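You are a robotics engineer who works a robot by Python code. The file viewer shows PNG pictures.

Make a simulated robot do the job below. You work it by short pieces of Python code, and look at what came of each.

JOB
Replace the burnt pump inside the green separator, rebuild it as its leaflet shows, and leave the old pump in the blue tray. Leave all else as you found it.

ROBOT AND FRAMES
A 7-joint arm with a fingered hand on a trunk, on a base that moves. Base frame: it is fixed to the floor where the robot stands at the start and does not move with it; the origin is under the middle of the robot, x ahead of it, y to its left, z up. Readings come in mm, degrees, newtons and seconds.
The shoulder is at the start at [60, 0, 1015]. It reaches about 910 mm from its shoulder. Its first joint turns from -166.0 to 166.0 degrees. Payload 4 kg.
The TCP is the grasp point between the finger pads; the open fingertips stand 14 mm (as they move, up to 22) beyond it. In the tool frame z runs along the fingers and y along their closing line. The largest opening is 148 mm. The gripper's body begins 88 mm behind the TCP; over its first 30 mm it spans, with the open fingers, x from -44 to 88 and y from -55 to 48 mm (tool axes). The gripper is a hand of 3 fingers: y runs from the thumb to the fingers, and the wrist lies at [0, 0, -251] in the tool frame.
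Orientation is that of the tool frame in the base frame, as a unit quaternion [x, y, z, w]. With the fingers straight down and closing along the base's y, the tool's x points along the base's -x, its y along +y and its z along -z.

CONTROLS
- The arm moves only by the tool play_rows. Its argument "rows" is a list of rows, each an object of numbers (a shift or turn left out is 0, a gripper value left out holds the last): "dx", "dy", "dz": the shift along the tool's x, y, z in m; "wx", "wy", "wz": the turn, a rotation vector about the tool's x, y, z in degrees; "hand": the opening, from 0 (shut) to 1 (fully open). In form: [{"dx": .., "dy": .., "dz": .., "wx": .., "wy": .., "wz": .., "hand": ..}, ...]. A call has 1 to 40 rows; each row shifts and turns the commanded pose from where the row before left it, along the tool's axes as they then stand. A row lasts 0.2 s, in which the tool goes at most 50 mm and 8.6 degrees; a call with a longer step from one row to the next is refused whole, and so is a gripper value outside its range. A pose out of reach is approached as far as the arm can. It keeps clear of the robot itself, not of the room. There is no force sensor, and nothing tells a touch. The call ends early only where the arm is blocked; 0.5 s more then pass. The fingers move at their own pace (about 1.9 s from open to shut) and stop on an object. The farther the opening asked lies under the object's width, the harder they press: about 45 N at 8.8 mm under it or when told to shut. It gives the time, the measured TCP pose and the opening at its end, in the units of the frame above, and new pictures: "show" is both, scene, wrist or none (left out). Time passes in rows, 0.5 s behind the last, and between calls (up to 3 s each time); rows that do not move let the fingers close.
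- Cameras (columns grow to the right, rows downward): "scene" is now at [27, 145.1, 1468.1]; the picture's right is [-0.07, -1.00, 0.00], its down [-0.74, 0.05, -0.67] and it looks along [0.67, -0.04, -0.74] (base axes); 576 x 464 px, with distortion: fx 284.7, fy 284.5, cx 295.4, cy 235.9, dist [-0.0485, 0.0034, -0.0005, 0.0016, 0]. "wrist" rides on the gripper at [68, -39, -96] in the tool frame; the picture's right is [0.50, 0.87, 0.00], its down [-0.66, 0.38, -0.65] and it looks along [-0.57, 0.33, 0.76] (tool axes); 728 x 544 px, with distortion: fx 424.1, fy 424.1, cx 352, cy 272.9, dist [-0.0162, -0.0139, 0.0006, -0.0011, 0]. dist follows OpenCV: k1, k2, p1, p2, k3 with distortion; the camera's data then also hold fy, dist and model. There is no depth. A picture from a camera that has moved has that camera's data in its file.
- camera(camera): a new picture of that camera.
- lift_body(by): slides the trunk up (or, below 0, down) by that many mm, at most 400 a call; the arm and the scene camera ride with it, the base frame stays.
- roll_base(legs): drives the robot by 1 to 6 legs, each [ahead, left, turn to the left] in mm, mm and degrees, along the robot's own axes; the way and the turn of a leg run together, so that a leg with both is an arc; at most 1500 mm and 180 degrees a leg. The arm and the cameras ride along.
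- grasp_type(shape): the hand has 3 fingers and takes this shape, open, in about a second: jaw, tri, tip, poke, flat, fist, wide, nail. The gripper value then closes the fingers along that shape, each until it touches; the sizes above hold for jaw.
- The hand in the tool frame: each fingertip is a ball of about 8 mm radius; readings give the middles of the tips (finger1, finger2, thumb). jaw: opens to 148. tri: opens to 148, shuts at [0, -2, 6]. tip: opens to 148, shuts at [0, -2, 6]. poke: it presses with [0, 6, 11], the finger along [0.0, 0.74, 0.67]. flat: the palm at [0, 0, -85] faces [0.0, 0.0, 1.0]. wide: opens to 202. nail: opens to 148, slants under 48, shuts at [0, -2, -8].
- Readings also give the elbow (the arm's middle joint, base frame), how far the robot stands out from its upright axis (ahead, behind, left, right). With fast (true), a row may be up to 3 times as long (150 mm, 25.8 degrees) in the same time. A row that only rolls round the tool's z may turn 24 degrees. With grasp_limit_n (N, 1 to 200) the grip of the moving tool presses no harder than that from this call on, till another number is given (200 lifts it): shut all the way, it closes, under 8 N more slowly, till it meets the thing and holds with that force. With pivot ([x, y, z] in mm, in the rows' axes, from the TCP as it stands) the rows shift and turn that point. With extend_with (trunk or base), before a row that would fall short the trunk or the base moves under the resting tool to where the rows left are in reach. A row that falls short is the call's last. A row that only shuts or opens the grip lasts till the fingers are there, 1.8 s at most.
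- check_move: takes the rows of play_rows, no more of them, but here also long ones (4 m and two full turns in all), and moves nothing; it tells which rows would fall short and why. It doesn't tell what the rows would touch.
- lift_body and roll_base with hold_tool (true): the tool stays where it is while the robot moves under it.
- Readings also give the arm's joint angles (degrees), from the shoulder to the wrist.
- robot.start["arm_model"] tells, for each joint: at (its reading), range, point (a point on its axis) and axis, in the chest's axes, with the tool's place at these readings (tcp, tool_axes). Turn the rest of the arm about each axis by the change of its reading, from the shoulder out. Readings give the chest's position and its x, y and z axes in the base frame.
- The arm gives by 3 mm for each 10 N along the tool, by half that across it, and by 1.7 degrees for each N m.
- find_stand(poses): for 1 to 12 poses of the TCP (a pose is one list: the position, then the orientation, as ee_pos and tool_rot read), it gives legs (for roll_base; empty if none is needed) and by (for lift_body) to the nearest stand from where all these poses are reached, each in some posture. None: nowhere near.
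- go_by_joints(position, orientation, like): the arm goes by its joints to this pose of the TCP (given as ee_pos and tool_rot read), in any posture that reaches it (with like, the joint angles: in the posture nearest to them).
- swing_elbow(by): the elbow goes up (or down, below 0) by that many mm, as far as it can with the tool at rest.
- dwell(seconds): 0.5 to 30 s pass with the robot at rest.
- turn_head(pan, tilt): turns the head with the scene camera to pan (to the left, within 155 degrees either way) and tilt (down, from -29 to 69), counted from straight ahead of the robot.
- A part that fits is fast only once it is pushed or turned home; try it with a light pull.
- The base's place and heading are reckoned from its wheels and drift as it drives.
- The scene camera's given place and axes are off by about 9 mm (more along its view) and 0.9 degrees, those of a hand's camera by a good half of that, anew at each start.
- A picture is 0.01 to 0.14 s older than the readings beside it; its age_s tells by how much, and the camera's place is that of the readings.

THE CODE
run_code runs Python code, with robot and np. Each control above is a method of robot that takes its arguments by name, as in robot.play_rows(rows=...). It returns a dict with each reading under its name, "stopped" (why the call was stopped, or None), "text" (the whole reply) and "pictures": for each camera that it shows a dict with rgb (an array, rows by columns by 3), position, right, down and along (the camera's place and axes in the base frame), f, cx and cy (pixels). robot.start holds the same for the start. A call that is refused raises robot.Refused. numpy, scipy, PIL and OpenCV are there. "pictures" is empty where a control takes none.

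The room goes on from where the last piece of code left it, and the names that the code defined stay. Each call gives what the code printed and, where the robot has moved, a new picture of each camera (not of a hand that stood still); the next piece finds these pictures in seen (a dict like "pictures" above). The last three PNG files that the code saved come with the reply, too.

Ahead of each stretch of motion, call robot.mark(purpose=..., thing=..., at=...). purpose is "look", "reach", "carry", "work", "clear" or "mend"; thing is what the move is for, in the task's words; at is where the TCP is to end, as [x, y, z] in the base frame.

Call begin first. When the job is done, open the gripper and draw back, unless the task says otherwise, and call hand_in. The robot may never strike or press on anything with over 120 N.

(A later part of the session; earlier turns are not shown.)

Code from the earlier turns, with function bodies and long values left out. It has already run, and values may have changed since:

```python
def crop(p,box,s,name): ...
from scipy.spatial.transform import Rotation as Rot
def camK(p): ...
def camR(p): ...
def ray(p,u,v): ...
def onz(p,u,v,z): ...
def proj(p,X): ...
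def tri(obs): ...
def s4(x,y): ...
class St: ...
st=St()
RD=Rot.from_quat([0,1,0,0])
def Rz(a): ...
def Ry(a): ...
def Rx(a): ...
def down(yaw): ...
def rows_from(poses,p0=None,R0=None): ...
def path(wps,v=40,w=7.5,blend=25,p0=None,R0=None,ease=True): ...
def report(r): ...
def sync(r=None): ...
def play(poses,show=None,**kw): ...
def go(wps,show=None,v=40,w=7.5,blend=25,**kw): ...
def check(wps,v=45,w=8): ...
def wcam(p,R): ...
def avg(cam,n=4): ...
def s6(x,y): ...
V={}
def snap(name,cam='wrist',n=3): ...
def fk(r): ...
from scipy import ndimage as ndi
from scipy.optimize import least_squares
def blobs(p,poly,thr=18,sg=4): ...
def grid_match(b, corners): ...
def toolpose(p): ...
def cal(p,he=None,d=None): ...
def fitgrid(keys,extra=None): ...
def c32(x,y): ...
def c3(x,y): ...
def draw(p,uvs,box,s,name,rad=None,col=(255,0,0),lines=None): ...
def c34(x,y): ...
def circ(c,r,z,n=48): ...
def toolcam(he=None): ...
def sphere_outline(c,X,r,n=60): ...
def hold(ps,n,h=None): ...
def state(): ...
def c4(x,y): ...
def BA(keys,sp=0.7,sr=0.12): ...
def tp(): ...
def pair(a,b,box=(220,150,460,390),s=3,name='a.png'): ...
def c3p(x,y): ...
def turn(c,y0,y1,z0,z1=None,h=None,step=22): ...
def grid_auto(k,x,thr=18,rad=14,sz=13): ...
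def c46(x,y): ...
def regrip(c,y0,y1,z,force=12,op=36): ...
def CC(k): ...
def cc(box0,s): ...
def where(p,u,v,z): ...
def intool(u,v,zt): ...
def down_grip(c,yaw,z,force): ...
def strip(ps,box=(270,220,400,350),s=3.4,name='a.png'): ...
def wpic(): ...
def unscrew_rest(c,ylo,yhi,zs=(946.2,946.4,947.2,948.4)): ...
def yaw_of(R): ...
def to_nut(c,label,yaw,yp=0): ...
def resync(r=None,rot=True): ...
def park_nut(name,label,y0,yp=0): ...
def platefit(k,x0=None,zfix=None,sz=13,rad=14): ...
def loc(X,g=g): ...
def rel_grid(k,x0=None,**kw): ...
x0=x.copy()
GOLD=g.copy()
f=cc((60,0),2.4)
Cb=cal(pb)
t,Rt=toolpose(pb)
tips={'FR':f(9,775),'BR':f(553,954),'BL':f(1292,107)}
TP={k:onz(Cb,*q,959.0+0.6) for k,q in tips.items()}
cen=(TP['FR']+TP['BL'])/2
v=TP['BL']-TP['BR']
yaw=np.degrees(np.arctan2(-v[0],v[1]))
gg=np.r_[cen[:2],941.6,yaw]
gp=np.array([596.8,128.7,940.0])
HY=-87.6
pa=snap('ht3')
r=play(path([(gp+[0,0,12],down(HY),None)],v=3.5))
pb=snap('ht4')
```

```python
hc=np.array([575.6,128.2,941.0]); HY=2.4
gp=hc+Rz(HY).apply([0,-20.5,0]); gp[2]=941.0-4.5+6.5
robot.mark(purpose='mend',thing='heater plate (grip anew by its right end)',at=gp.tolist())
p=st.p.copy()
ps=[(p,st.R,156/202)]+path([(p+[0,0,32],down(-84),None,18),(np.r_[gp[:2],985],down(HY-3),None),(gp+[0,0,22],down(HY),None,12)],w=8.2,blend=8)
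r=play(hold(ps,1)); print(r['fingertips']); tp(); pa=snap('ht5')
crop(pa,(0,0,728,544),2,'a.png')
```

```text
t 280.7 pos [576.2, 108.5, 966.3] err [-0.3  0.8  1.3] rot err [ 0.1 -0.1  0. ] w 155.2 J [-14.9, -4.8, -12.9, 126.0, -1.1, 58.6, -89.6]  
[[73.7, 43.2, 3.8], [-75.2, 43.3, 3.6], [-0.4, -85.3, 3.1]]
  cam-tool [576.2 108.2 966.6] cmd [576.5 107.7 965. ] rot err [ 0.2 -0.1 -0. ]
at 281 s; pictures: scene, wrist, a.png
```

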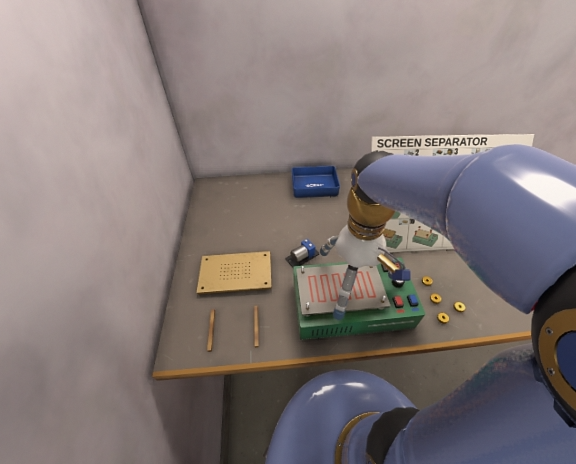

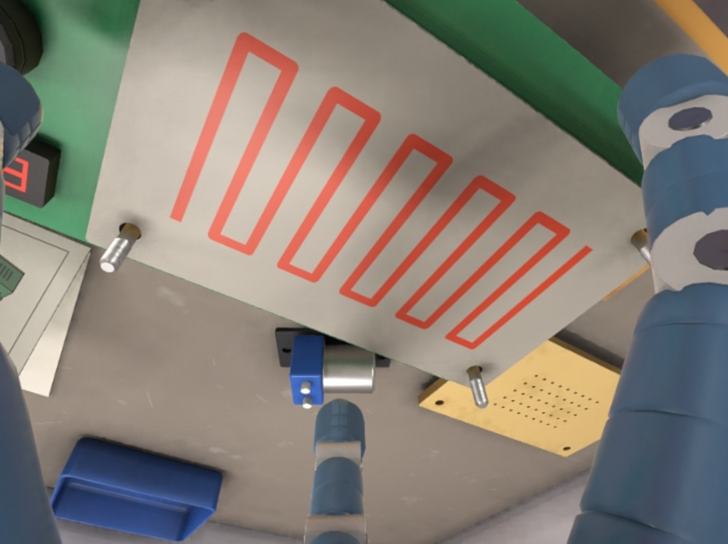

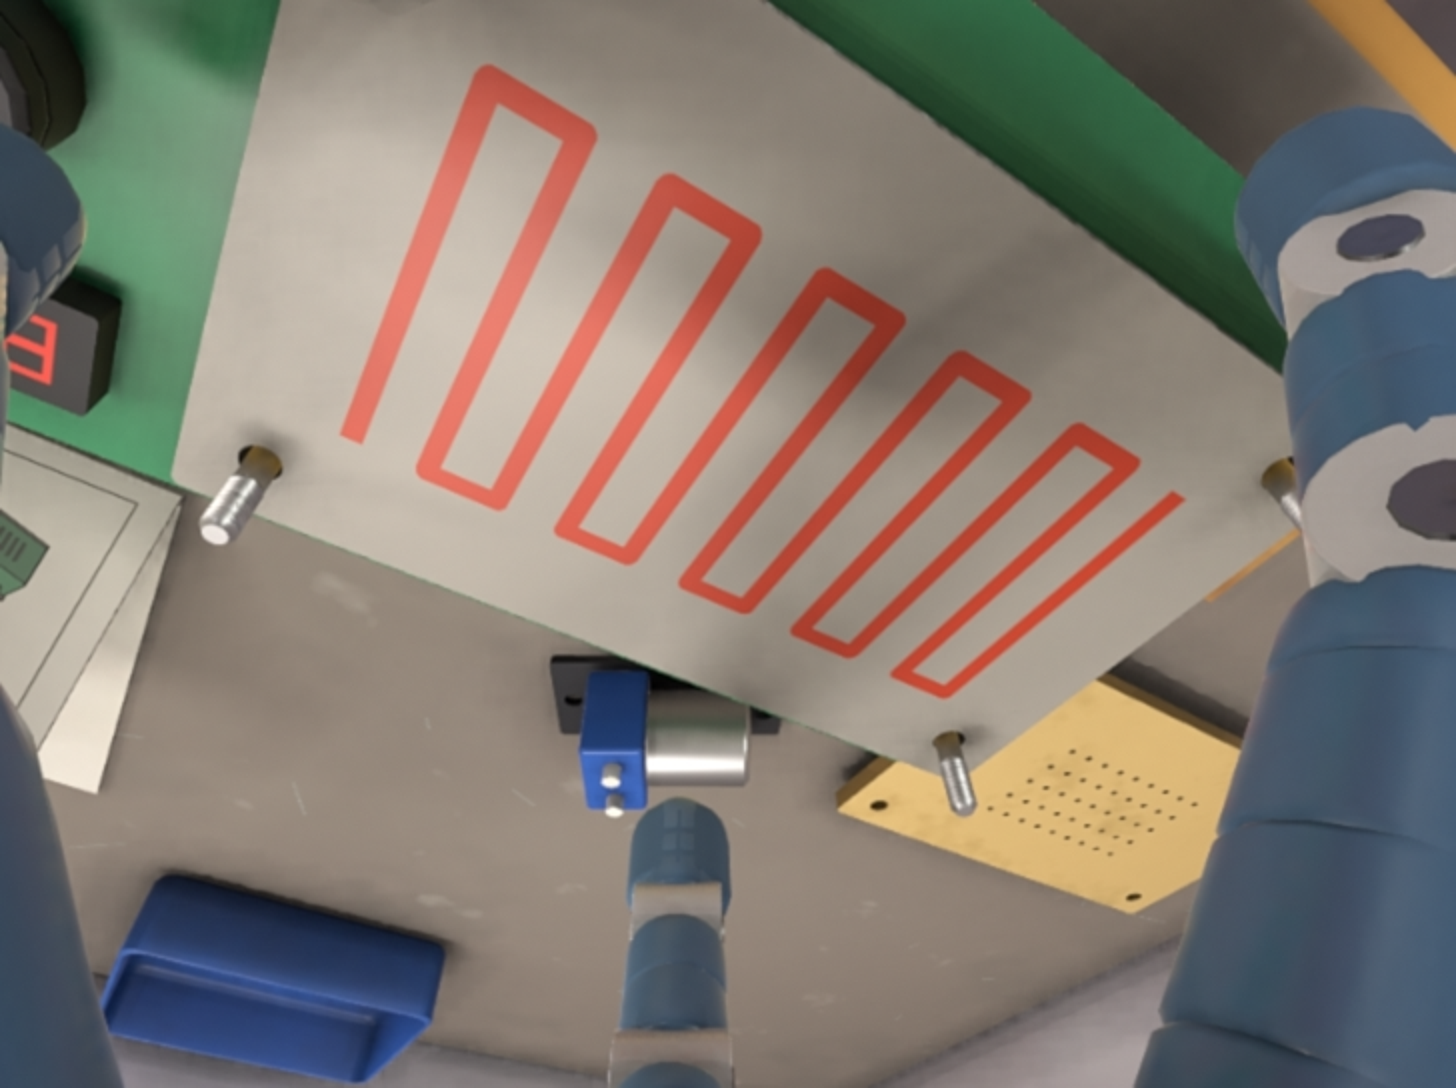

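```python
POST={'FR':(-43.8,-77.0),'FL':(-43.8,77.0),'BL':(43.8,77.0),'BR':(43.8,-77.0)}
def PR(z): return Rot.from_euler('xyz',[z[4],z[5],z[3]],degrees=True)
def pnp(c,obs,z0,tilt=0.05,sig=0.4):
    L=np.array([o[0] for o in obs],float); U=np.array([o[1] for o in obs],float)
    def res(z): return np.r_[((proj(c,z[:3]+PR(z).apply(L))-U)/sig).ravel(),z[4:]/tilt]
    s=least_squares(res,np.r_[z0[:4],0,0])
    with np.printoptions(precision=2): print('pnp',s.x,'res px',np.abs(s.fun[:-2]*sig).max().round(2))
    return s.x
f2=cc((0,0),2); Ca=cal(pa)
sep=pnp(Ca,[((*POST['BR'],0),f2(215,534)),((*POST['BL'],0),f2(964,808))],[575,128,959,2.4],tilt=0.01)
HZ=sep[2]-18.2
hs=[onz(Ca,*f2(*q),HZ) for q in((260,463),(949,741))]; print([loc(h,sep) for h in hs])
def redness(p):
    a=p['rgb'].astype(np.float32); return ((a[...,0]-a[...,1])/(a.sum(2)+30))
def sample(im,uv): return ndi.map_coordinates(im,[uv[:,1],uv[:,0]],order=1,mode='constant',cval=np.nan)
hz=np.r_[sep[:2],HZ,sep[3],0,0]
off=np.mean([loc(h,hz)[:2]-POST[k] for h,k in zip(hs,('BR','BL'))],0); hz[:2]+=Rz(hz[3]).apply([*off,0])[:2]; print('heater',hz,off)
gx,gy=np.meshgrid(np.arange(-44,44.1,0.8),np.arange(-70,70.1,0.8)); HL=np.c_[gx.ravel(),gy.ravel(),0*gx.ravel()]
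def normred(p): return np.clip((redness(p)-0.04)/0.13,0,1)
HT=sample(normred(pa),proj(Ca,hz[:3]+PR(hz).apply(HL))).reshape(gx.shape)
def heaterfit(p,z0,tilt=1.0):
    c=cal(p); im=normred(p); z=np.r_[z0[:4],0,0] if len(z0)<6 else np.array(z0,float)
    blue=ndi.binary_dilation((p['rgb'][...,2].astype(int)-p['rgb'][...,0])>8,iterations=5).astype(float)
    for sg in(4,1.6,0.7):
        T=ndi.gaussian_filter(HT,sg).ravel()
        def res(z):
            uv=proj(c,z[:3]+PR(z).apply(HL)); v=sample(im,uv); m=np.isfinite(v)&(np.nan_to_num(sample(blue,uv),nan=1)<0.5)
            v=np.where(m,v,HT.ravel()); return np.r_[ndi.gaussian_filter(v.reshape(gx.shape),sg).ravel()-T,z[4:]/tilt*0.3]
        def jac(z): r0=res(z); return np.array([(res(z+np.eye(6)[i]*0.15)-res(z-np.eye(6)[i]*0.15))/0.3 for i in range(6)]).T
        for it in range(6):
            J=jac(z); dz=np.linalg.lstsq(J,-res(z),rcond=None)[0]; z=z+dz
            if np.abs(dz).max()<0.02: break
    t,Rt=toolpose(p); yaw=yaw_of(Rt); d=Rz(-yaw).apply(z[:3]-t)
    with np.printoptions(precision=2): print('heater',z,'rms',np.sqrt(np.mean(res(z)**2)).round(3),'from TCP',d,'yaw rel',round(z[3]-yaw,2))
    return z,d
z,d=heaterfit(pa,hz+[1,1,0,0,0,0]); z2,_=heaterfit(V['ht1'],hz)
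gp=st.p+Rz(HY).apply([d[0],d[1]-21.5,d[2]+2.0]); print(gp)
r=play(hold(path([(gp,down(HY),148/202)],v=9),1)); print(r['fingertips']); z,d=heaterfit(snap('ht6'),hz)
```

```text
pnp [575.21 129.11 958.34   2.54  -0.     0.  ] res px 0.0
[array([ 43.1, -77.2, -18.2]), array([ 44. ,  78.2, -18.2])]
heater [574.9 129.6 940.1   2.5   0.    0. ] [-0.2  0.5]
Traceback (most recent call last):
  File "code67", line 37, in <module>
    z,d=heaterfit(pa,hz+[1,1,0,0,0,0]); z2,_=heaterfit(V['ht1'],hz)
        ~~~~~~~~~^^^^^^^^^^^^^^^^^^^^^
  File "code67", line 32, in heaterfit
    J=jac(z); dz=np.linalg.lstsq(J,-res(z),rcond=None)[0]; z=z+dz
                 ~~~~~~~~~~~~~~~^^^^^^^^^^^^^^^^^^^^^^
numpy.linalg.LinAlgError: SVD did not converge in Linear Least Squares
at 281 s; pictures: none, as the robot has not moved
```

```python
print(np.isnan(HT).sum()); HT=np.nan_to_num(HT)
z,d=heaterfit(pa,hz+[1,1,0,0,0,0]); z2,_=heaterfit(V['ht1'],hz)
gp=st.p+Rz(HY).apply([d[0],d[1]-21.5,d[2]+2.0]); print(gp)
assert np.linalg.norm(gp-[576,108,942])<5
r=play(hold(path([(gp,down(HY),148/202)],v=9),1)); print(r['fingertips']); z,d=heaterfit(snap('ht6'),hz)
```

```text
32
heater [574.94 129.59 940.14   2.54   0.    -0.  ] rms 0.0 from TCP [ -0.35  21.45 -26.49] yaw rel 0.17
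heater [575.05 127.54 939.91   2.74  -0.24  -0.07] rms 0.032 from TCP [  0.44 -19.76 -26.09] yaw rel 90.19
[576.1 107.7 940.5]
t 281.9 pos [576.3, 108.3, 941.7] err [0.2 0.6 1.2] rot err [ 0.1 -0.1 -0.1] w 148.0 J [-14.7, -2.5, -13.1, 128.7, -0.6, 53.6, -90.3]  
[[71.7, 41.6, 6.2], [-71.4, 41.4, 6.1], [-0.2, -82.1, 5.2]]
heater [575.35 130.7  939.02   2.6   -0.02   0.03] rms 0.01 from TCP [-0.92 22.02 -0.58] yaw rel 0.23
at 282 s; pictures: scene, wrist
```

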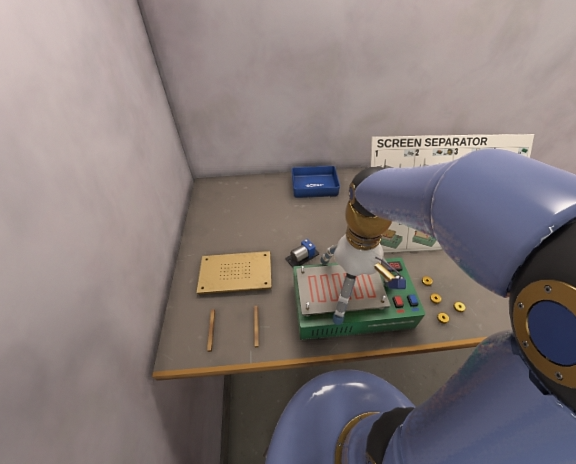

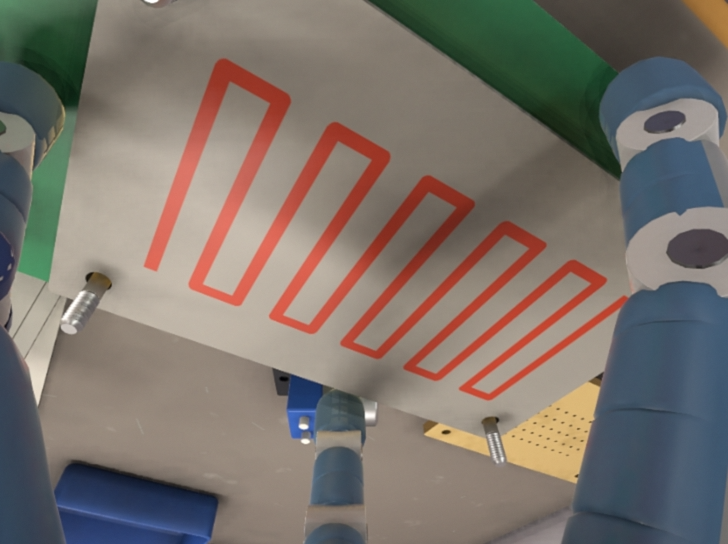

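```python
gp=st.p+Rz(HY).apply([-0.9,0,1.5])
r=play([(gp,down(HY),None),(gp,down(HY),125/202)],grasp_limit_n=12); print(r['fingertips']); r=play(hold([],2)); print(r['fingertips']); z,d=heaterfit(snap('ht7'),hz)
robot.mark(purpose='carry',thing='heater plate',at=[535,343,866])
r=play(path([(gp+[0,-0.5,12],down(HY),None)],v=3.5)); print(r['fingertips']); z,d=heaterfit(snap('ht8'),hz+[0,0,10,0,0,0])
```

```text
t 283.3 pos [574.5, 108.0, 943.5] err [-0.7  0.4  1.5] rot err [ 0.  -0.1 -0.1] w 133.8 J [-14.7, -2.9, -13.0, 128.7, -0.8, 54.0, -90.0]  
[[61.1, 34.1, 8.3], [-60.9, 34.3, 7.7], [-0.3, -73.0, 8.0]]
t 283.8 pos [574.6, 108.0, 943.5] err [-0.6  0.4  1.5] rot err [ 0.  -0.1 -0.1] w 133.4 J [-14.7, -2.9, -13.0, 128.7, -0.8, 54.0, -90.0]  
[[61.1, 34.1, 8.3], [-60.9, 34.3, 7.7], [-0.3, -73.0, 8.0]]
heater [576.23 131.12 940.78   2.51   0.05  -0.06] rms 0.009 from TCP [ 0.52 24.02 -2.67] yaw rel 0.28
t 285.1 pos [576.2, 106.7, 953.1] err [ 1.  -0.4 -0.9] rot err [ 0.  -0.1 -0.1] w 132.6 J [-14.7, -3.8, -13.0, 127.6, -1.1, 56.0, -89.9]  
[[60.9, 32.7, 7.9], [-60.9, 34.3, 7.7], [0.4, -71.8, 7.0]]
heater [576.47 130.77 948.33   2.56  -0.22  -0.09] rms 0.009 from TCP [ 0.54 24.67 -3.66] yaw rel 0.32
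at 285 s; pictures: scene, wrist
```

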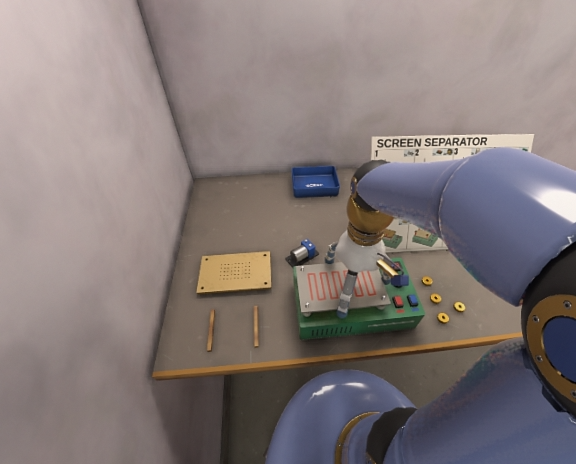

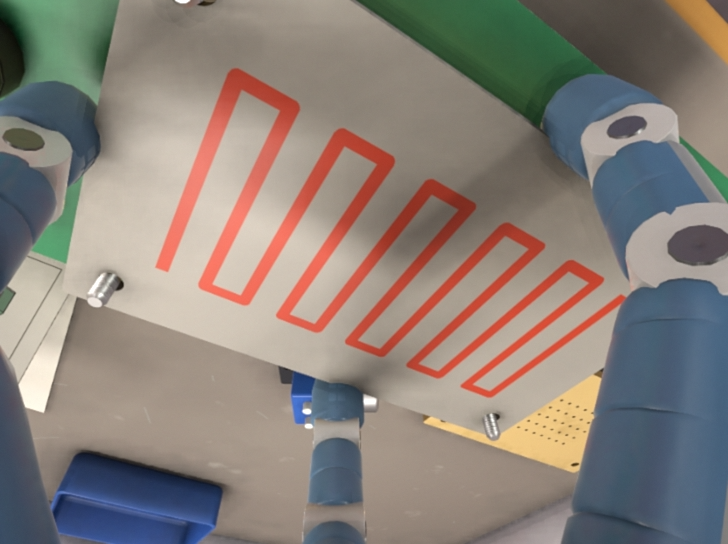

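```python
r=play(path([(gp+[0.3,-0.5,31],down(HY),None)],v=5)); print(r['fingertips']); z,d=heaterfit(snap('ht9'),hz+[0,0,29,0,0,0])
def guess(d,yaw,p=None):
    t,Rt=toolpose(p); return np.r_[t+Rz(yaw_of(Rt)).apply(d),yaw_of(Rt)+yaw,0,0]
if d[2]>-6 and abs(z[4])<2.5:
    r=go([(gp+[0,0,55],down(HY),None,15),([536,340,1000],down(1.8),None,38),([536,340,884],down(1.8),None,25)],blend=30); print(r['fingertips']); p=snap('ht10'); z,d=heaterfit(p,guess(d,0.3,p))
```

```text
t 286.6 pos [576.9, 109.6, 972.3] err [ 1.4  2.5 -0.7] rot err [ 0.  -0.1 -0.1] w 131.4 J [-14.8, -5.3, -12.6, 125.2, -1.3, 59.8, -89.3]  
[[60.7, 35.2, 8.7], [-60.9, 35.2, 7.5], [-0.2, -70.2, 7.5]]
heater [576.01 136.38 968.92   2.71  -0.07   0.19] rms 0.009 from TCP [ 0.4  27.11 -3.58] yaw rel 0.46
t 290.3 pos [538.6, 343.2, 912.1] err [ 2.6  3.2 28.1] rot err [-6.1 -1.  -0.1] w 124.9 J [-35.5, 11.9, 11.4, 117.9, -8.8, 54.6, -39.6] STOP stopped in row 14: the arm was blocked; the commanded pose is now the measured one
time_s: 290.3
ee_pos: [538.6, 343.2, 912.1]
tool_rot: [-0.015, 0.998, -0.053, 0.008]
gripper_width: 124.9
shape: wide
fingertips: [[61.3, 35.0, 6.0], [-61.2, 34.7, 6.1], [-0.2, -70.8, 6.1]]
joint angles: [-35.5, 11.9, 11.4, 117.9, -8.8, 54.6, -39.6]
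elbow: [354.4, 165.6, 1337.7]
joints allow a turn about the tool's z of: [220.0, -140.0]
trunk travel left (down, up): [-452.0, 138.0]
robot x, y, heading: [212.6, 100.3, 0.1]
stands out: [404.0, 352.0, 328.0, 318.0]
chest position: [211.9, 99.6, 1017.9]
chest axes: [[1.0, 0.0009, 0.0001], [-0.0009, 1.0, -0.0003], [-0.0001, 0.0003, 1.0]]
head pan, tilt: [-3.9, 48.1]
stopped in row 14: the arm was blocked; the commanded pose is now the measured one
Traceback (most recent call last):
  File "code70", line 6, in <module>
    r=go([(gp+[0,0,55],down(HY),None,15),([536,340,1000],down(1.8),None,38),([536,340,884],down(1.8),None,25)],blend=30); print(r['fingertips']); p=snap('ht10'); z,d=heaterfit(p,guess(d,0.3,p))
  File "code4", line 61, in go
    def go(wps,show=None,v=40,w=7.5,blend=25,**kw): return play(path(wps,v,w,blend),show,**kw)
                                                           ~~~~^^^^^^^^^^^^^^^^^^^^^^^^^^^^^^^
  File "code4", line 59, in play
    print(r['text']); sync(r); raise RuntimeError('stopped')
                               ^^^^^^^^^^^^^^^^^^^^^^^^^^^^^
RuntimeError: stopped
at 290 s; pictures: scene, wrist
```

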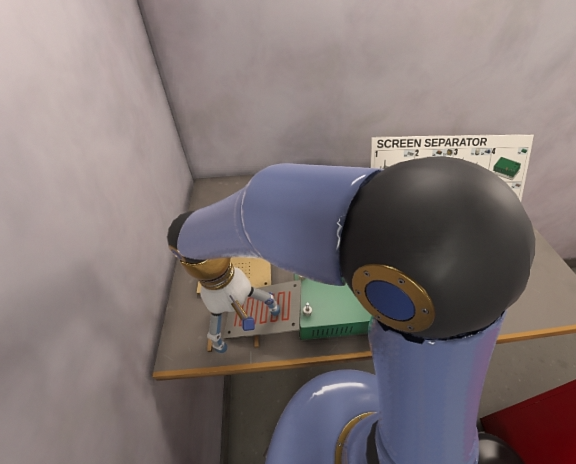

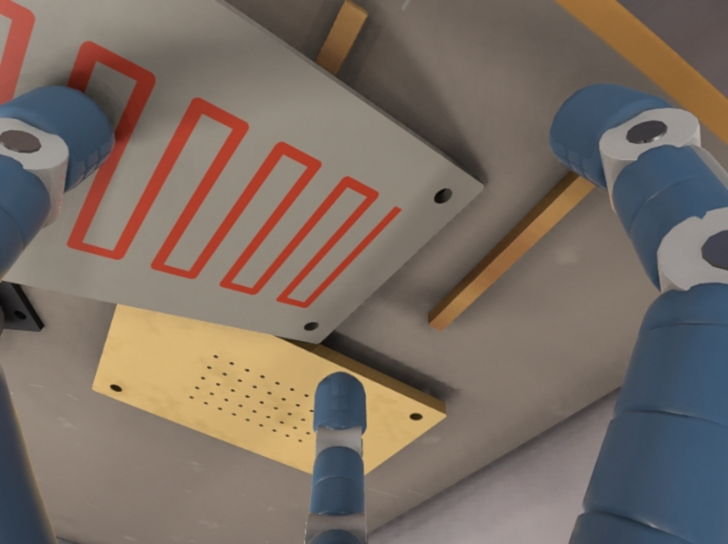

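```python
pm=snap('m0')
robot.mark(purpose='mend',thing='heater plate (slipped; lift the hand clear of it)',at=[540,325,985])
r=go([([539,341,940],down(1.8),None,10),([540,315,990],down(1.8),160/202,20)]); r=play(hold([],1)); tp(); pa=snap('m1'); Sn=avg('scene',4)
crop(Sn,(170,220,430,370),5,'a.png'); crop(pa,(0,0,728,544),2,'b.png')
```

```text
t 292.1 pos [540.9, 313.8, 991.2] err [ 0.9 -1.2  1.2] rot err [ 1.4 -0.2 -0.1] w 155.9 J [-28.3, -0.6, 9.4, 117.3, 1.2, 62.2, -54.5]  
t 293.2 pos [541.6, 314.8, 990.6] err [ 1.6 -0.2  0.6] rot err [ 1.4 -0.2 -0.1] w 155.9 J [-28.4, -0.4, 9.5, 117.1, 1.1, 62.3, -54.2]  
  cam-tool [540.7 315.  990.1] cmd [540. 315. 990.] rot err [ 1.3 -0.1 -0.1]
at 293 s; pictures: scene, wrist, a.png, b.png
```

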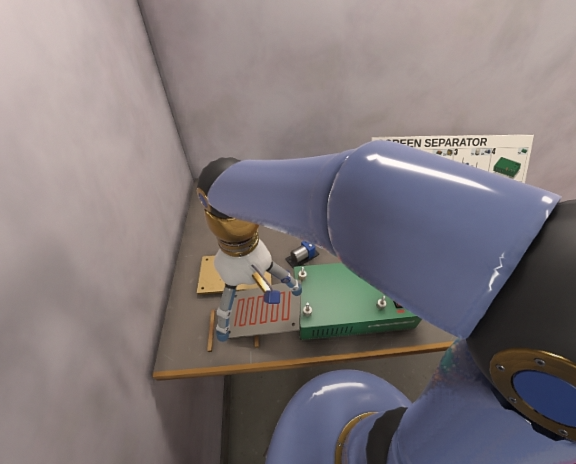

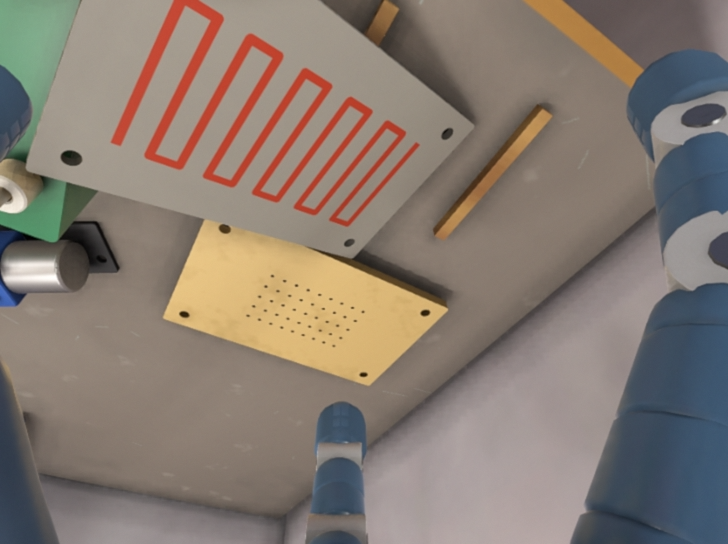

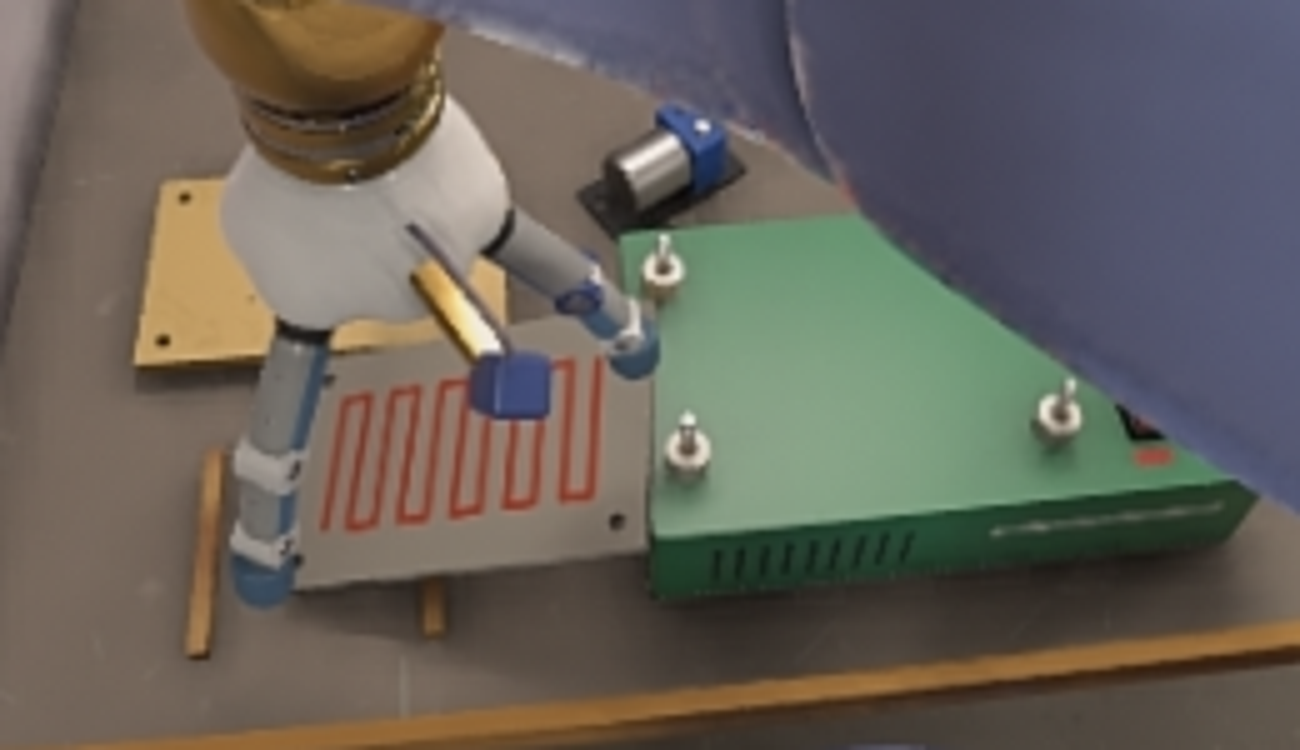

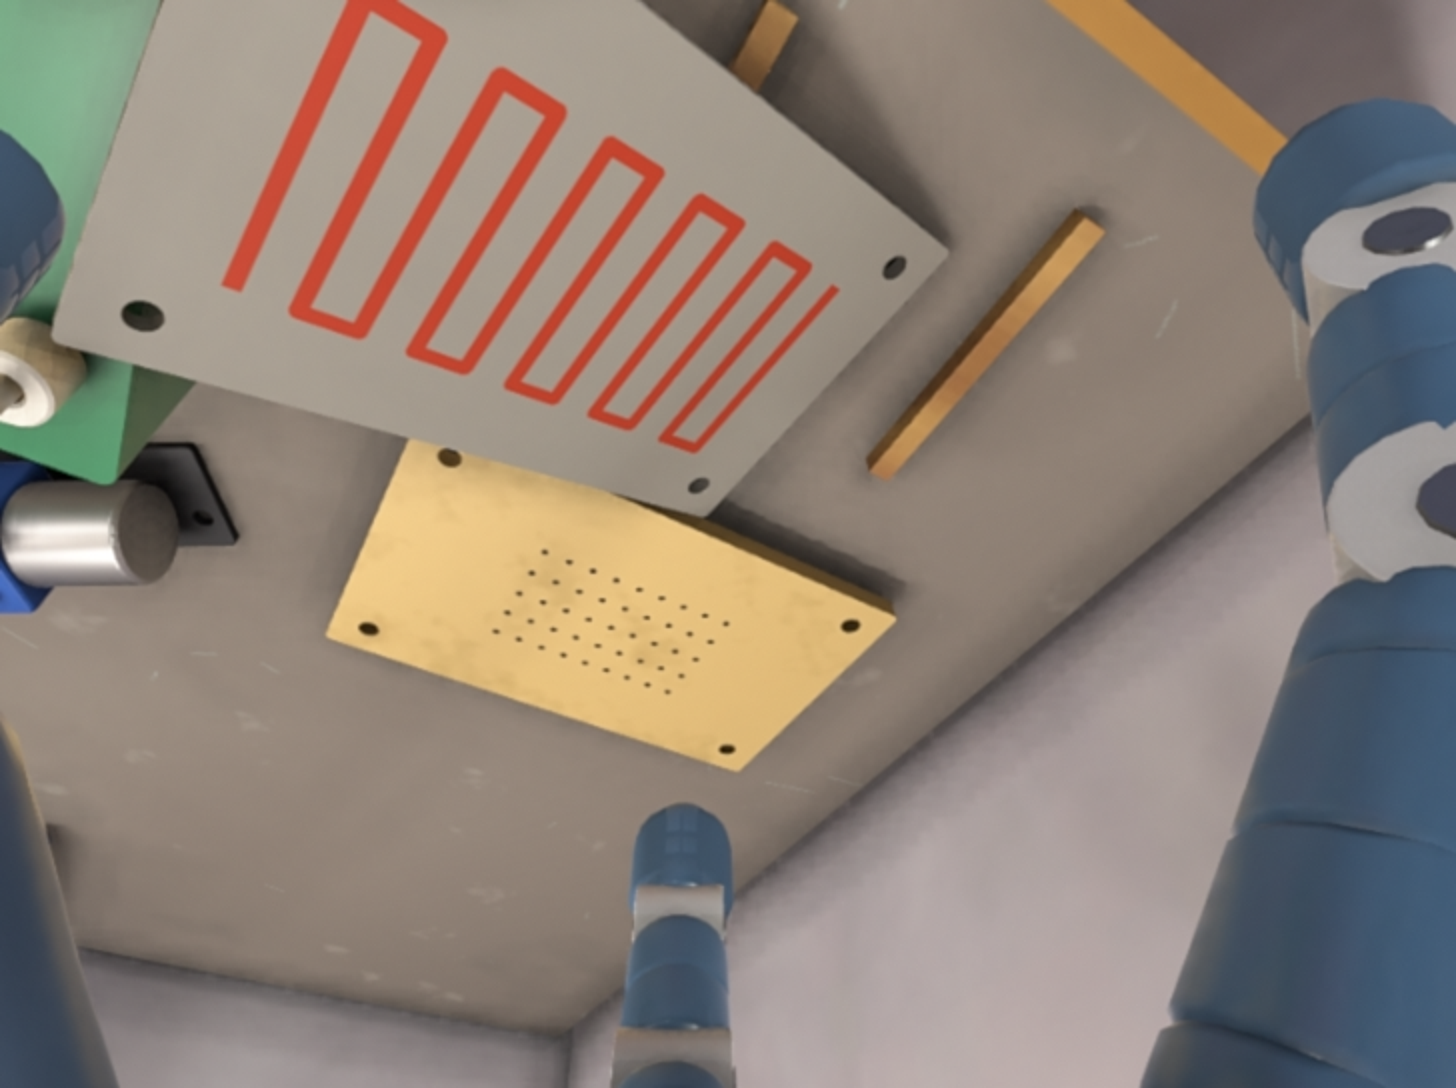

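```python
resync(); resync()
Ca=cal(pa)
z=pnp(Ca,[((*POST['BR'],0),f2(143,316)),((*POST['BL'],0),f2(698,486)),((*POST['FL'],0),f2(895,267)),((56,90,0),f2(706,517)),((-56,90,0),f2(951,253)),((56,-90,0),f2(50,338))],[555,296,895,2],tilt=100)
z,d=heaterfit(pa,z,tilt=100); HL0=z.copy()
for nm,q in {'right end top':(0,-90,0),'right end bot':(0,-90,-5.5),'left end bot':(0,90,-5.5),'FRc':(-56,-90,0),'BRc':(56,-90,0),'BLc':(56,90,0),'FLc':(-56,90,0),'back finger':(56,12,-5),'front finger':(-56,12,-5)}.items(): print(nm,z[:3]+PR(z).apply(q))
print('rod3',onz(Ca,*f2(1096,224),859),onz(Ca,*f2(880,473),859),'rod4 end',onz(Ca,*f2(784,12),859),'housing BL',onz(Ca,*f2(108,484),923.5))
x1=x0.copy(); x1[6:10]=GOLD[:4]; g,dg,dy=rel_grid('m1',x1,thr=18) if False else rel_grid('m1',x1)
```

```text
resync by [ 1.2 -0.1  0.3] [ 1.3 -0.1 -0.1]
  resync by [0. 0. 0.] [ 0.3 -0.  -0. ]
pnp [559.99 301.21 893.19  -5.15 -22.52  -2.97] res px 0.85
heater [560.71 301.68 892.59  -5.2  -23.26  -3.2 ] rms 0.039 from TCP [ 19.58 -13.87 -97.5 ] yaw rel -6.92
right end top [551.2 219.5 928.1]
right end bot [551.3 217.3 923. ]
left end bot [570.3 381.7 852.1]
FRc [495.6 224.6 924.9]
BRc [606.9 214.5 931.2]
BLc [625.9 378.8 860.2]
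FLc [514.5 388.9 854. ]
back finger [617.7 305.6 886.4]
front finger [506.4 315.7 880.1]
rod3 [486.3 415.  859. ] [580.8 418.9 859. ] rod4 end [491.4 315.6 859. ] housing BL [646.3 226.4 923.5]
m1 off [3.3 0.7] 45
grid [683.23 374.44 867.26   1.88  -0.    -0.01] rms 0.64
  plate centre from TCP (level axes) [ 144.2   55.2 -122.8] yaw rel 0.15
at 293 s; pictures: none, as the robot has not moved
```

```python
def T(p,R): M=np.eye(4); M[:3,:3]=R.as_matrix(); M[:3,3]=p; return M
def unT(M): return M[:3,3].copy(),Rot.from_matrix(M[:3,:3])
def Tz(z): return T(z[:3],PR(z))
def tool_true(p): a,b=toolpose(p); return T(a,b)
# tool in the heater's frame: thumb middle (r 71) at 5 mm beyond the end, 1.2 mm over the top; fingers 6 mm under it
Rg=Rx(-3.9)*RD; pg=np.array([1.0,-95,1.2])-Rg.apply([0,-71,7.8]); TG=T(pg,Rg)
print('fingers in plate',pg+Rg.apply([[61,34.5,7.8],[-61,34.5,7.8]]))
Tg=Tz(HL0)@TG; gp,gR=unT(Tg); print(gp,'open tips',gp+gR.apply([[71.7,41.6,6.2],[-71.4,41.4,6.1],[0,-82,5.5]]))
pre=gp-gR.apply([0,0,22]); check([(pre,gR),(gp,gR)])
robot.mark(purpose='mend',thing='heater plate (grip it where it leans)',at=gp.tolist())
r=play(hold(path([(gp-gR.apply([0,0,60]),gR,150/202,25),(pre,gR,150/202,12)],w=7),1)); print(r['fingertips']); tp(); pa=snap('m2'); z,d=heaterfit(pa,HL0,tilt=100)
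```

```text
fingers in plate [[-60.   10.3  -6. ]
 [ 62.   10.3  -6. ]]
[559.2 281.7 905.8] open tips [[492.3 322.1 877.3]
 [634.6 309.  885.5]
 [550.5 206.7 938.3]]
every row is in reach
fingertips at the last pose, as now bent (base frame): [[487.0, 326.0, 879.0], [638.0, 313.0, 887.0], [549.0, 203.0, 943.0]]
t 295.4 pos [556.8, 291.1, 925.2] err [-2.2 -0.7 -0.1] rot err [-0.  -0.   0.1] w 146.7 J [-37.3, 19.3, 11.7, 110.2, -22.6, 73.5, -24.0]  
[[72.2, 41.8, 6.1], [-72.3, 41.0, 5.2], [-0.5, -83.1, 5.0]]
  cam-tool [557.8 292.6 926.2] cmd [559.  291.8 925.3] rot err [ 0.   0.  -0.2]
heater [560.4  302.37 893.45  -5.41 -23.21  -2.91] rms 0.015 from TCP [  1.57   9.99 -32.8 ] yaw rel 0.63
at 295 s; pictures: scene, wrist
```

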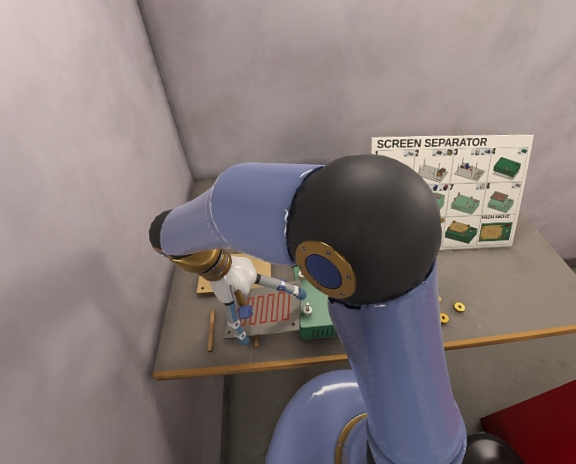

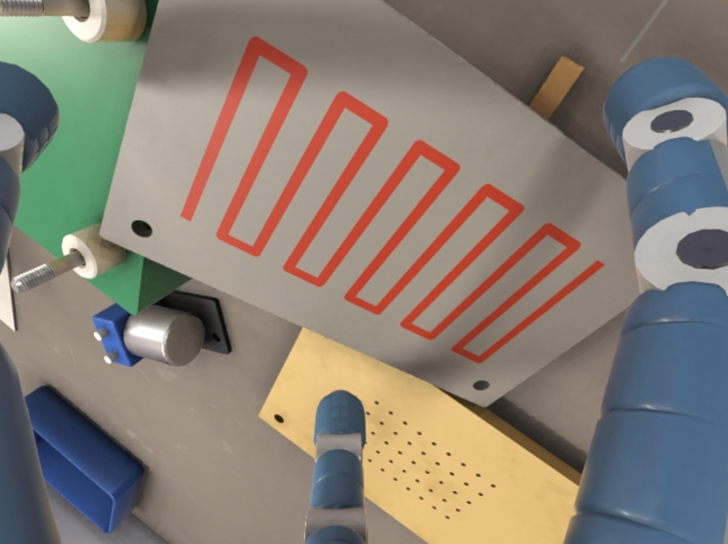

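```python
def cmdT(): return T(st.p,st.R)
def inhand(p,z):
    M=np.linalg.inv(tool_true(p))@Tz(z); q,Q=unT(M)
    with np.printoptions(precision=2): print('  in hand',q,(RD*Q).as_rotvec(degrees=True))
    return M
gp,gR=unT(cmdT()@np.linalg.inv(tool_true(pa))@Tz(z)@TG); print(gp)
r=play(hold(path([(gp,gR,None)],v=8),1)); pb=snap('m3'); z,d=heaterfit(pb,z,tilt=100); M=inhand(pb,z); print('wanted',unT(np.linalg.inv(TG))[0])
r=play(hold([],1,0.0),grasp_limit_n=14); print(r['fingertips']); pb=snap('m4'); z,d=heaterfit(pb,z,tilt=100); M0=inhand(pb,z)
```

```text
[560.1 281.5 905.7]
t 296.9 pos [559.1, 281.3, 905.5] err [-1.  -0.2 -0.2] rot err [-0.1 -0.3  0.1] w 146.7 J [-36.6, 20.2, 11.2, 112.9, -23.6, 69.8, -23.5]  
heater [560.46 302.26 892.76  -5.25 -23.14  -2.97] rms 0.014 from TCP [ -1.12  20.28 -12.79] yaw rel 0.64
  in hand [ 1.6  23.86  2.09] [3.95 0.25 0.09]
wanted [ 1.  23.9  2.5]
t 298.2 pos [558.9, 281.5, 905.3] err [-1.2 -0.  -0.4] rot err [-0.1 -0.3  0.1] w 130.8 J [-36.6, 20.3, 11.2, 112.9, -23.6, 69.8, -23.5]  
[[63.3, 37.2, 7.4], [-60.0, 34.9, 7.0], [0.2, -72.9, 7.2]]
heater [560.69 303.38 892.55  -4.91 -23.04  -2.83] rms 0.014 from TCP [ -0.77  21.19 -12.81] yaw rel 0.98
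  in hand [ 1.24 24.68  1.69] [4.1  0.24 0.45]
at 298 s; pictures: scene, wrist
```

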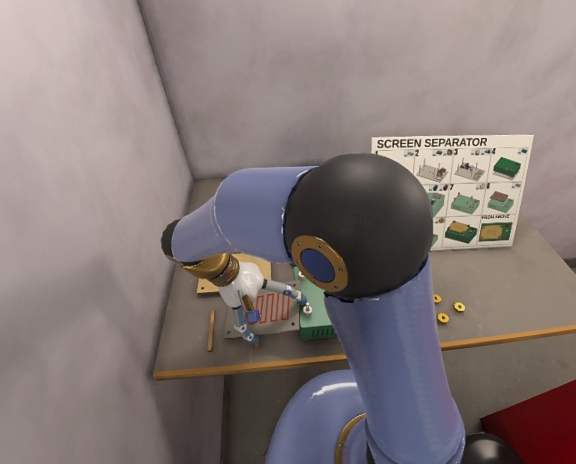

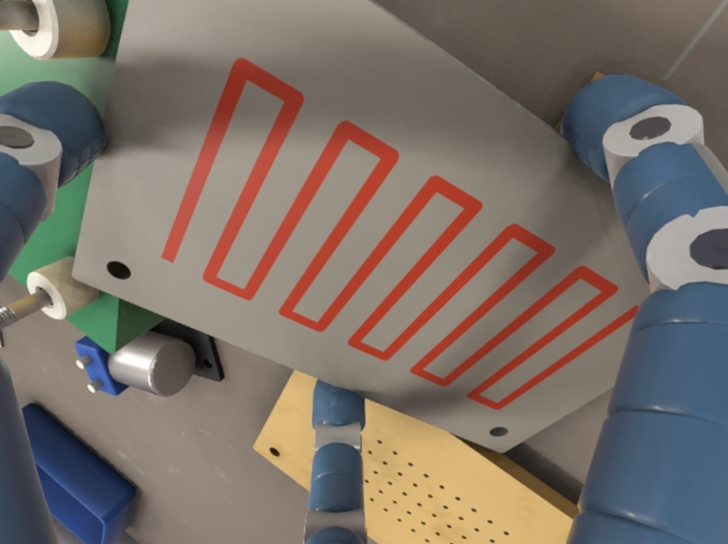

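```python
r=play(hold([],2)); print(r['fingertips']); pb=snap('m5'); z,d=heaterfit(pb,z,tilt=100); M0=inhand(pb,z)
robot.mark(purpose='mend',thing='heater plate (carry it onto the near rests)',at=[535,338,866])
r=play(path([(st.p+[-4,3,14],st.R,None)],v=7)); print(r['fingertips']); pb=snap('m6')
def zfrom(M): q,Q=unT(M); e=Q.as_euler('xyz',degrees=True); return np.r_[q,e[2],e[0],e[1]]
z,d=heaterfit(pb,zfrom(tool_true(pb)@M0),tilt=100); M1=inhand(pb,z)
```

```text
t 298.8 pos [559.0, 281.4, 905.6] err [-1.1 -0.1 -0.1] rot err [-0.3 -0.2  0.1] w 125.3 J [-36.7, 20.5, 11.1, 112.7, -23.8, 70.2, -23.3]  
[[62.4, 32.8, 7.2], [-59.0, 32.5, 6.9], [0.2, -66.7, 6.8]]
heater [561.38 307.49 890.74  -5.05 -22.39  -2.75] rms 0.015 from TCP [ -0.52  25.83 -14.03] yaw rel 0.86
  in hand [ 0.99 29.38  0.52] [5.05 0.26 0.35]
t 300.1 pos [554.7, 284.8, 920.0] err [-1.4  0.3  0.3] rot err [-0.2 -0.2 -0. ] w 118.3 J [-36.9, 18.7, 11.6, 112.1, -22.9, 72.1, -23.9]  
[[62.0, 29.3, 7.3], [-59.9, 27.5, 6.9], [0.2, -54.9, 8.2]]
heater [556.3  304.93 908.32  -4.8  -16.61  -2.94] rms 0.013 from TCP [  0.16  20.81 -11.82] yaw rel 1.07
  in hand [ 0.25 23.91  1.02] [10.59  0.03  0.47]
at 300 s; pictures: scene, wrist
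```

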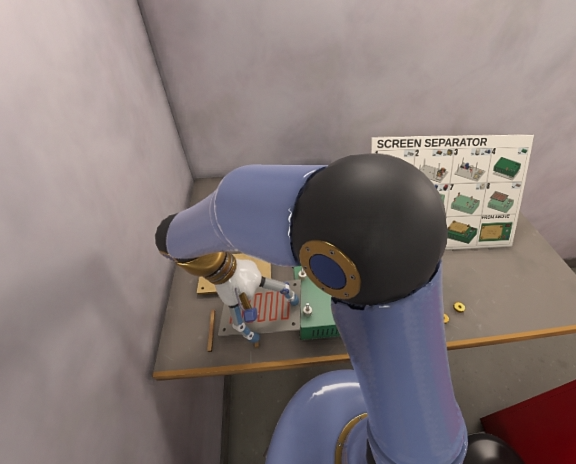

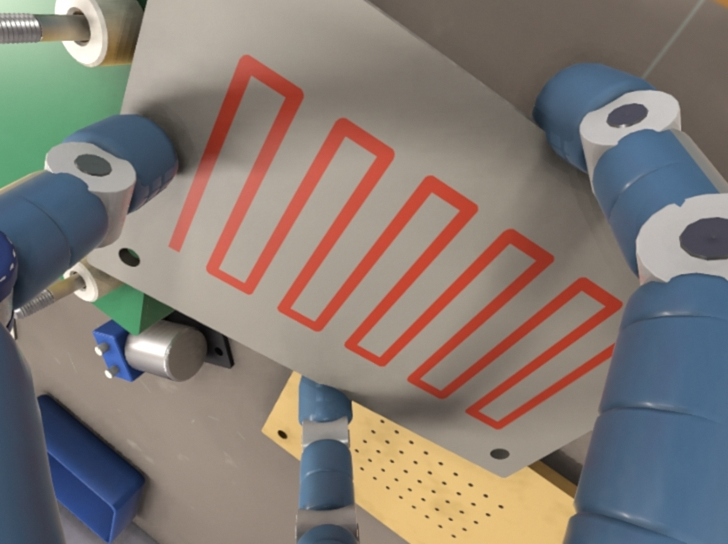

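```python
pin=np.array([1,28.5,7.1]); P0=st.p+st.R.apply(pin); print(P0)
def bypin(P,R): return np.array(P,float)-R.apply(pin)
Ra=Rz(-2)*Rx(-25)*Ry(-1)*RD; Rb=Rz(1)*Rx(-19.5)*RD; Rc=Rz(1)*Rx(-18)*RD
r=play(path([(bypin(P0+[-9,30,1],Ra),Ra,None,22),(bypin([535.5,368,882],Rb),Rb,None,22),(bypin([535,370,860],Rc),Rc,None,10)],blend=10)); print(r['fingertips']); tp(); pb=snap('m7')
z,d=heaterfit(pb,np.r_[535,366,866,2,0,0],tilt=100); M1=inhand(pb,z)
```

```text
[558.1 306.5 900.4]
t 301.9 pos [536.0, 345.2, 875.1] err [-0.4  0.1 -0.5] rot err [ 0.1 -0.1  0.1] w 117.9 J [-37.9, 22.7, 15.4, 112.7, -19.3, 61.2, -26.3]  
[[61.9, 28.2, 7.3], [-59.9, 26.8, 7.8], [0.2, -54.9, 8.2]]
  cam-tool [535.2 346.2 875.5] cmd [536.4 345.1 875.6] rot err [ 0.2  0.  -0.1]
heater [534.7  367.79 867.14   1.64  -3.97   0.19] rms 0.013 from TCP [-0.26 21.59 -8.32] yaw rel 0.74
  in hand [ 0.25 23.1   1.32] [13.84  0.    0.76]
at 303 s; pictures: scene, wrist
```

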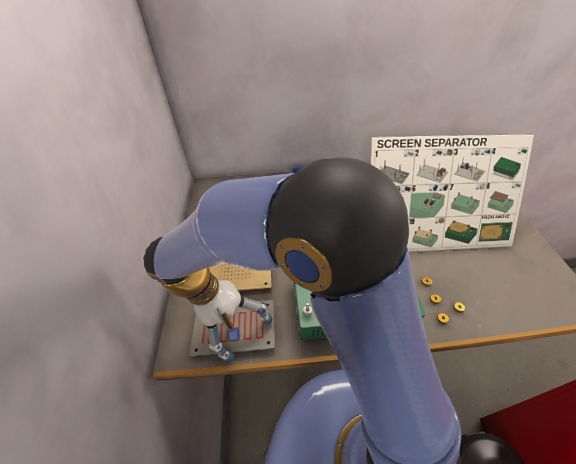

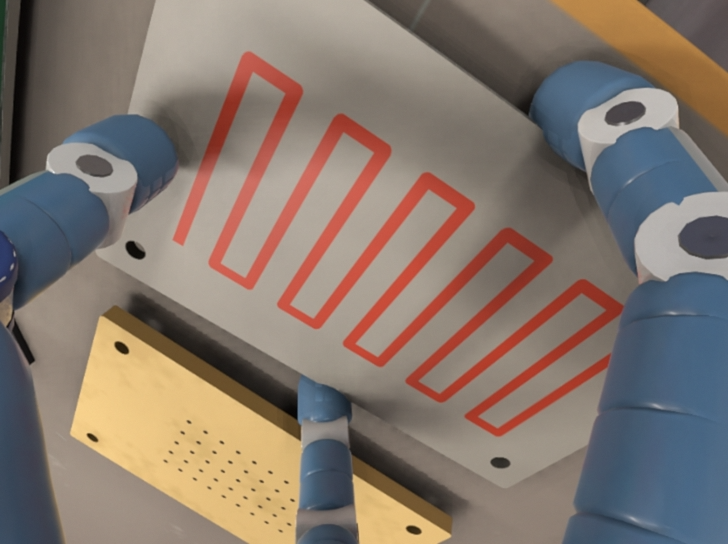

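```python
Rd_=Rz(1)*Rx(-14.5)*RD
r=play([(bypin([535,370,859.5],Rd_),Rd_,None),(bypin([535,370,859.5],Rd_),Rd_,146/202)]); pb=snap('m8'); z,d=heaterfit(pb,np.r_[535,367,864,2,0,0],tilt=100); HEAT=z.copy()
C_=cal(V['ht1']); print('display',[onz(C_,*f(*q),931.5) for q in((470,901),(404,996),(490,1022),(545,915))],'red',[onz(C_,*f(*q),933) for q in((140,777),(125,830))])
sp=np.array([528.0,205.0]); SY=-60
robot.mark(purpose='reach',thing='front left spacer',at=[sp[0],sp[1],938])
p=st.p.copy()
ps=path([(p+[0,6,45],Rz(0)*Rx(-10)*RD,None,20),([532,310,1000],down(-20),30/202,35),([sp[0],sp[1],1000],down(SY+4),None,28),([sp[0],sp[1],980],down(SY),None,10)],w=8,blend=25)
r=play(hold(ps,2)); print(r['fingertips']); tp(); pa=snap('s0')
```

```text
t 306.0 pos [535.9, 344.7, 874.0] err [-0.6  0.5  0.5] rot err [ 0.3 -0.1 -0.1] w 147.7 J [-35.9, 20.8, 15.9, 115.3, -17.6, 57.2, -28.4]  
heater [535.32 368.73 862.49   2.27  -0.09   0.25] rms 0.012 from TCP [  0.49  23.52 -10.29] yaw rel 1.33
display [array([614.9,  21.4, 931.5]), array([617.4, -20.2, 931.5]), array([639. , -19.7, 931.5]), array([630.2,  25.5, 931.5])] red [array([548. ,  24.7, 933. ]), array([549.2,   7.8, 933. ])]
t 309.1 pos [527.4, 205.6, 979.0] err [-0.6  0.6 -1. ] rot err [ 0.4 -0.1  0.2] w 30.8 J [-15.5, -10.5, 5.9, 129.4, 1.6, 60.9, -9.6]  
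[[16.8, 9.9, 4.9], [-17.2, 10.9, 4.6], [-0.2, -24.4, 5.2]]
  cam-tool [527.2 206.1 979.6] cmd [528. 205. 980.] rot err [ 0.5 -0.   0.1]
at 309 s; pictures: scene, wrist
```

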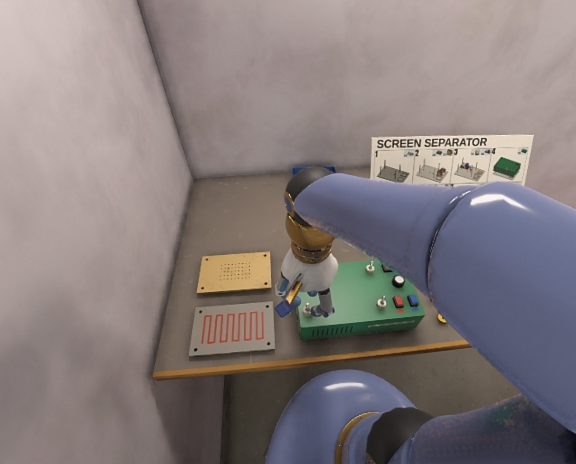

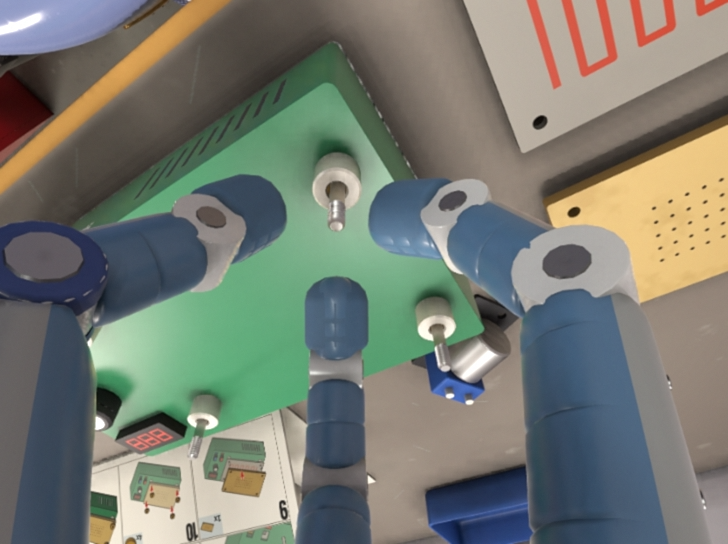

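```python
r=state(); pa=snap('s0'); crop(pa,(290,130,390,250),9,'a.png'); crop(pa,(160,280,480,480),4.5,'b.png')
```

```text
t 309.6 pos [527.5, 205.6, 978.8] err [-0.5  0.6 -1.2] rot err [ 0.4 -0.1  0.2] w 30.8 J [-15.5, -10.5, 5.9, 129.4, 1.6, 60.9, -9.7]  
  tips [[20.0, 11.8, 6.1], [-18.3, 10.9, 5.9], [0.4, -23.0, 4.6]]
at 310 s; pictures: scene, wrist, a.png, b.png
```

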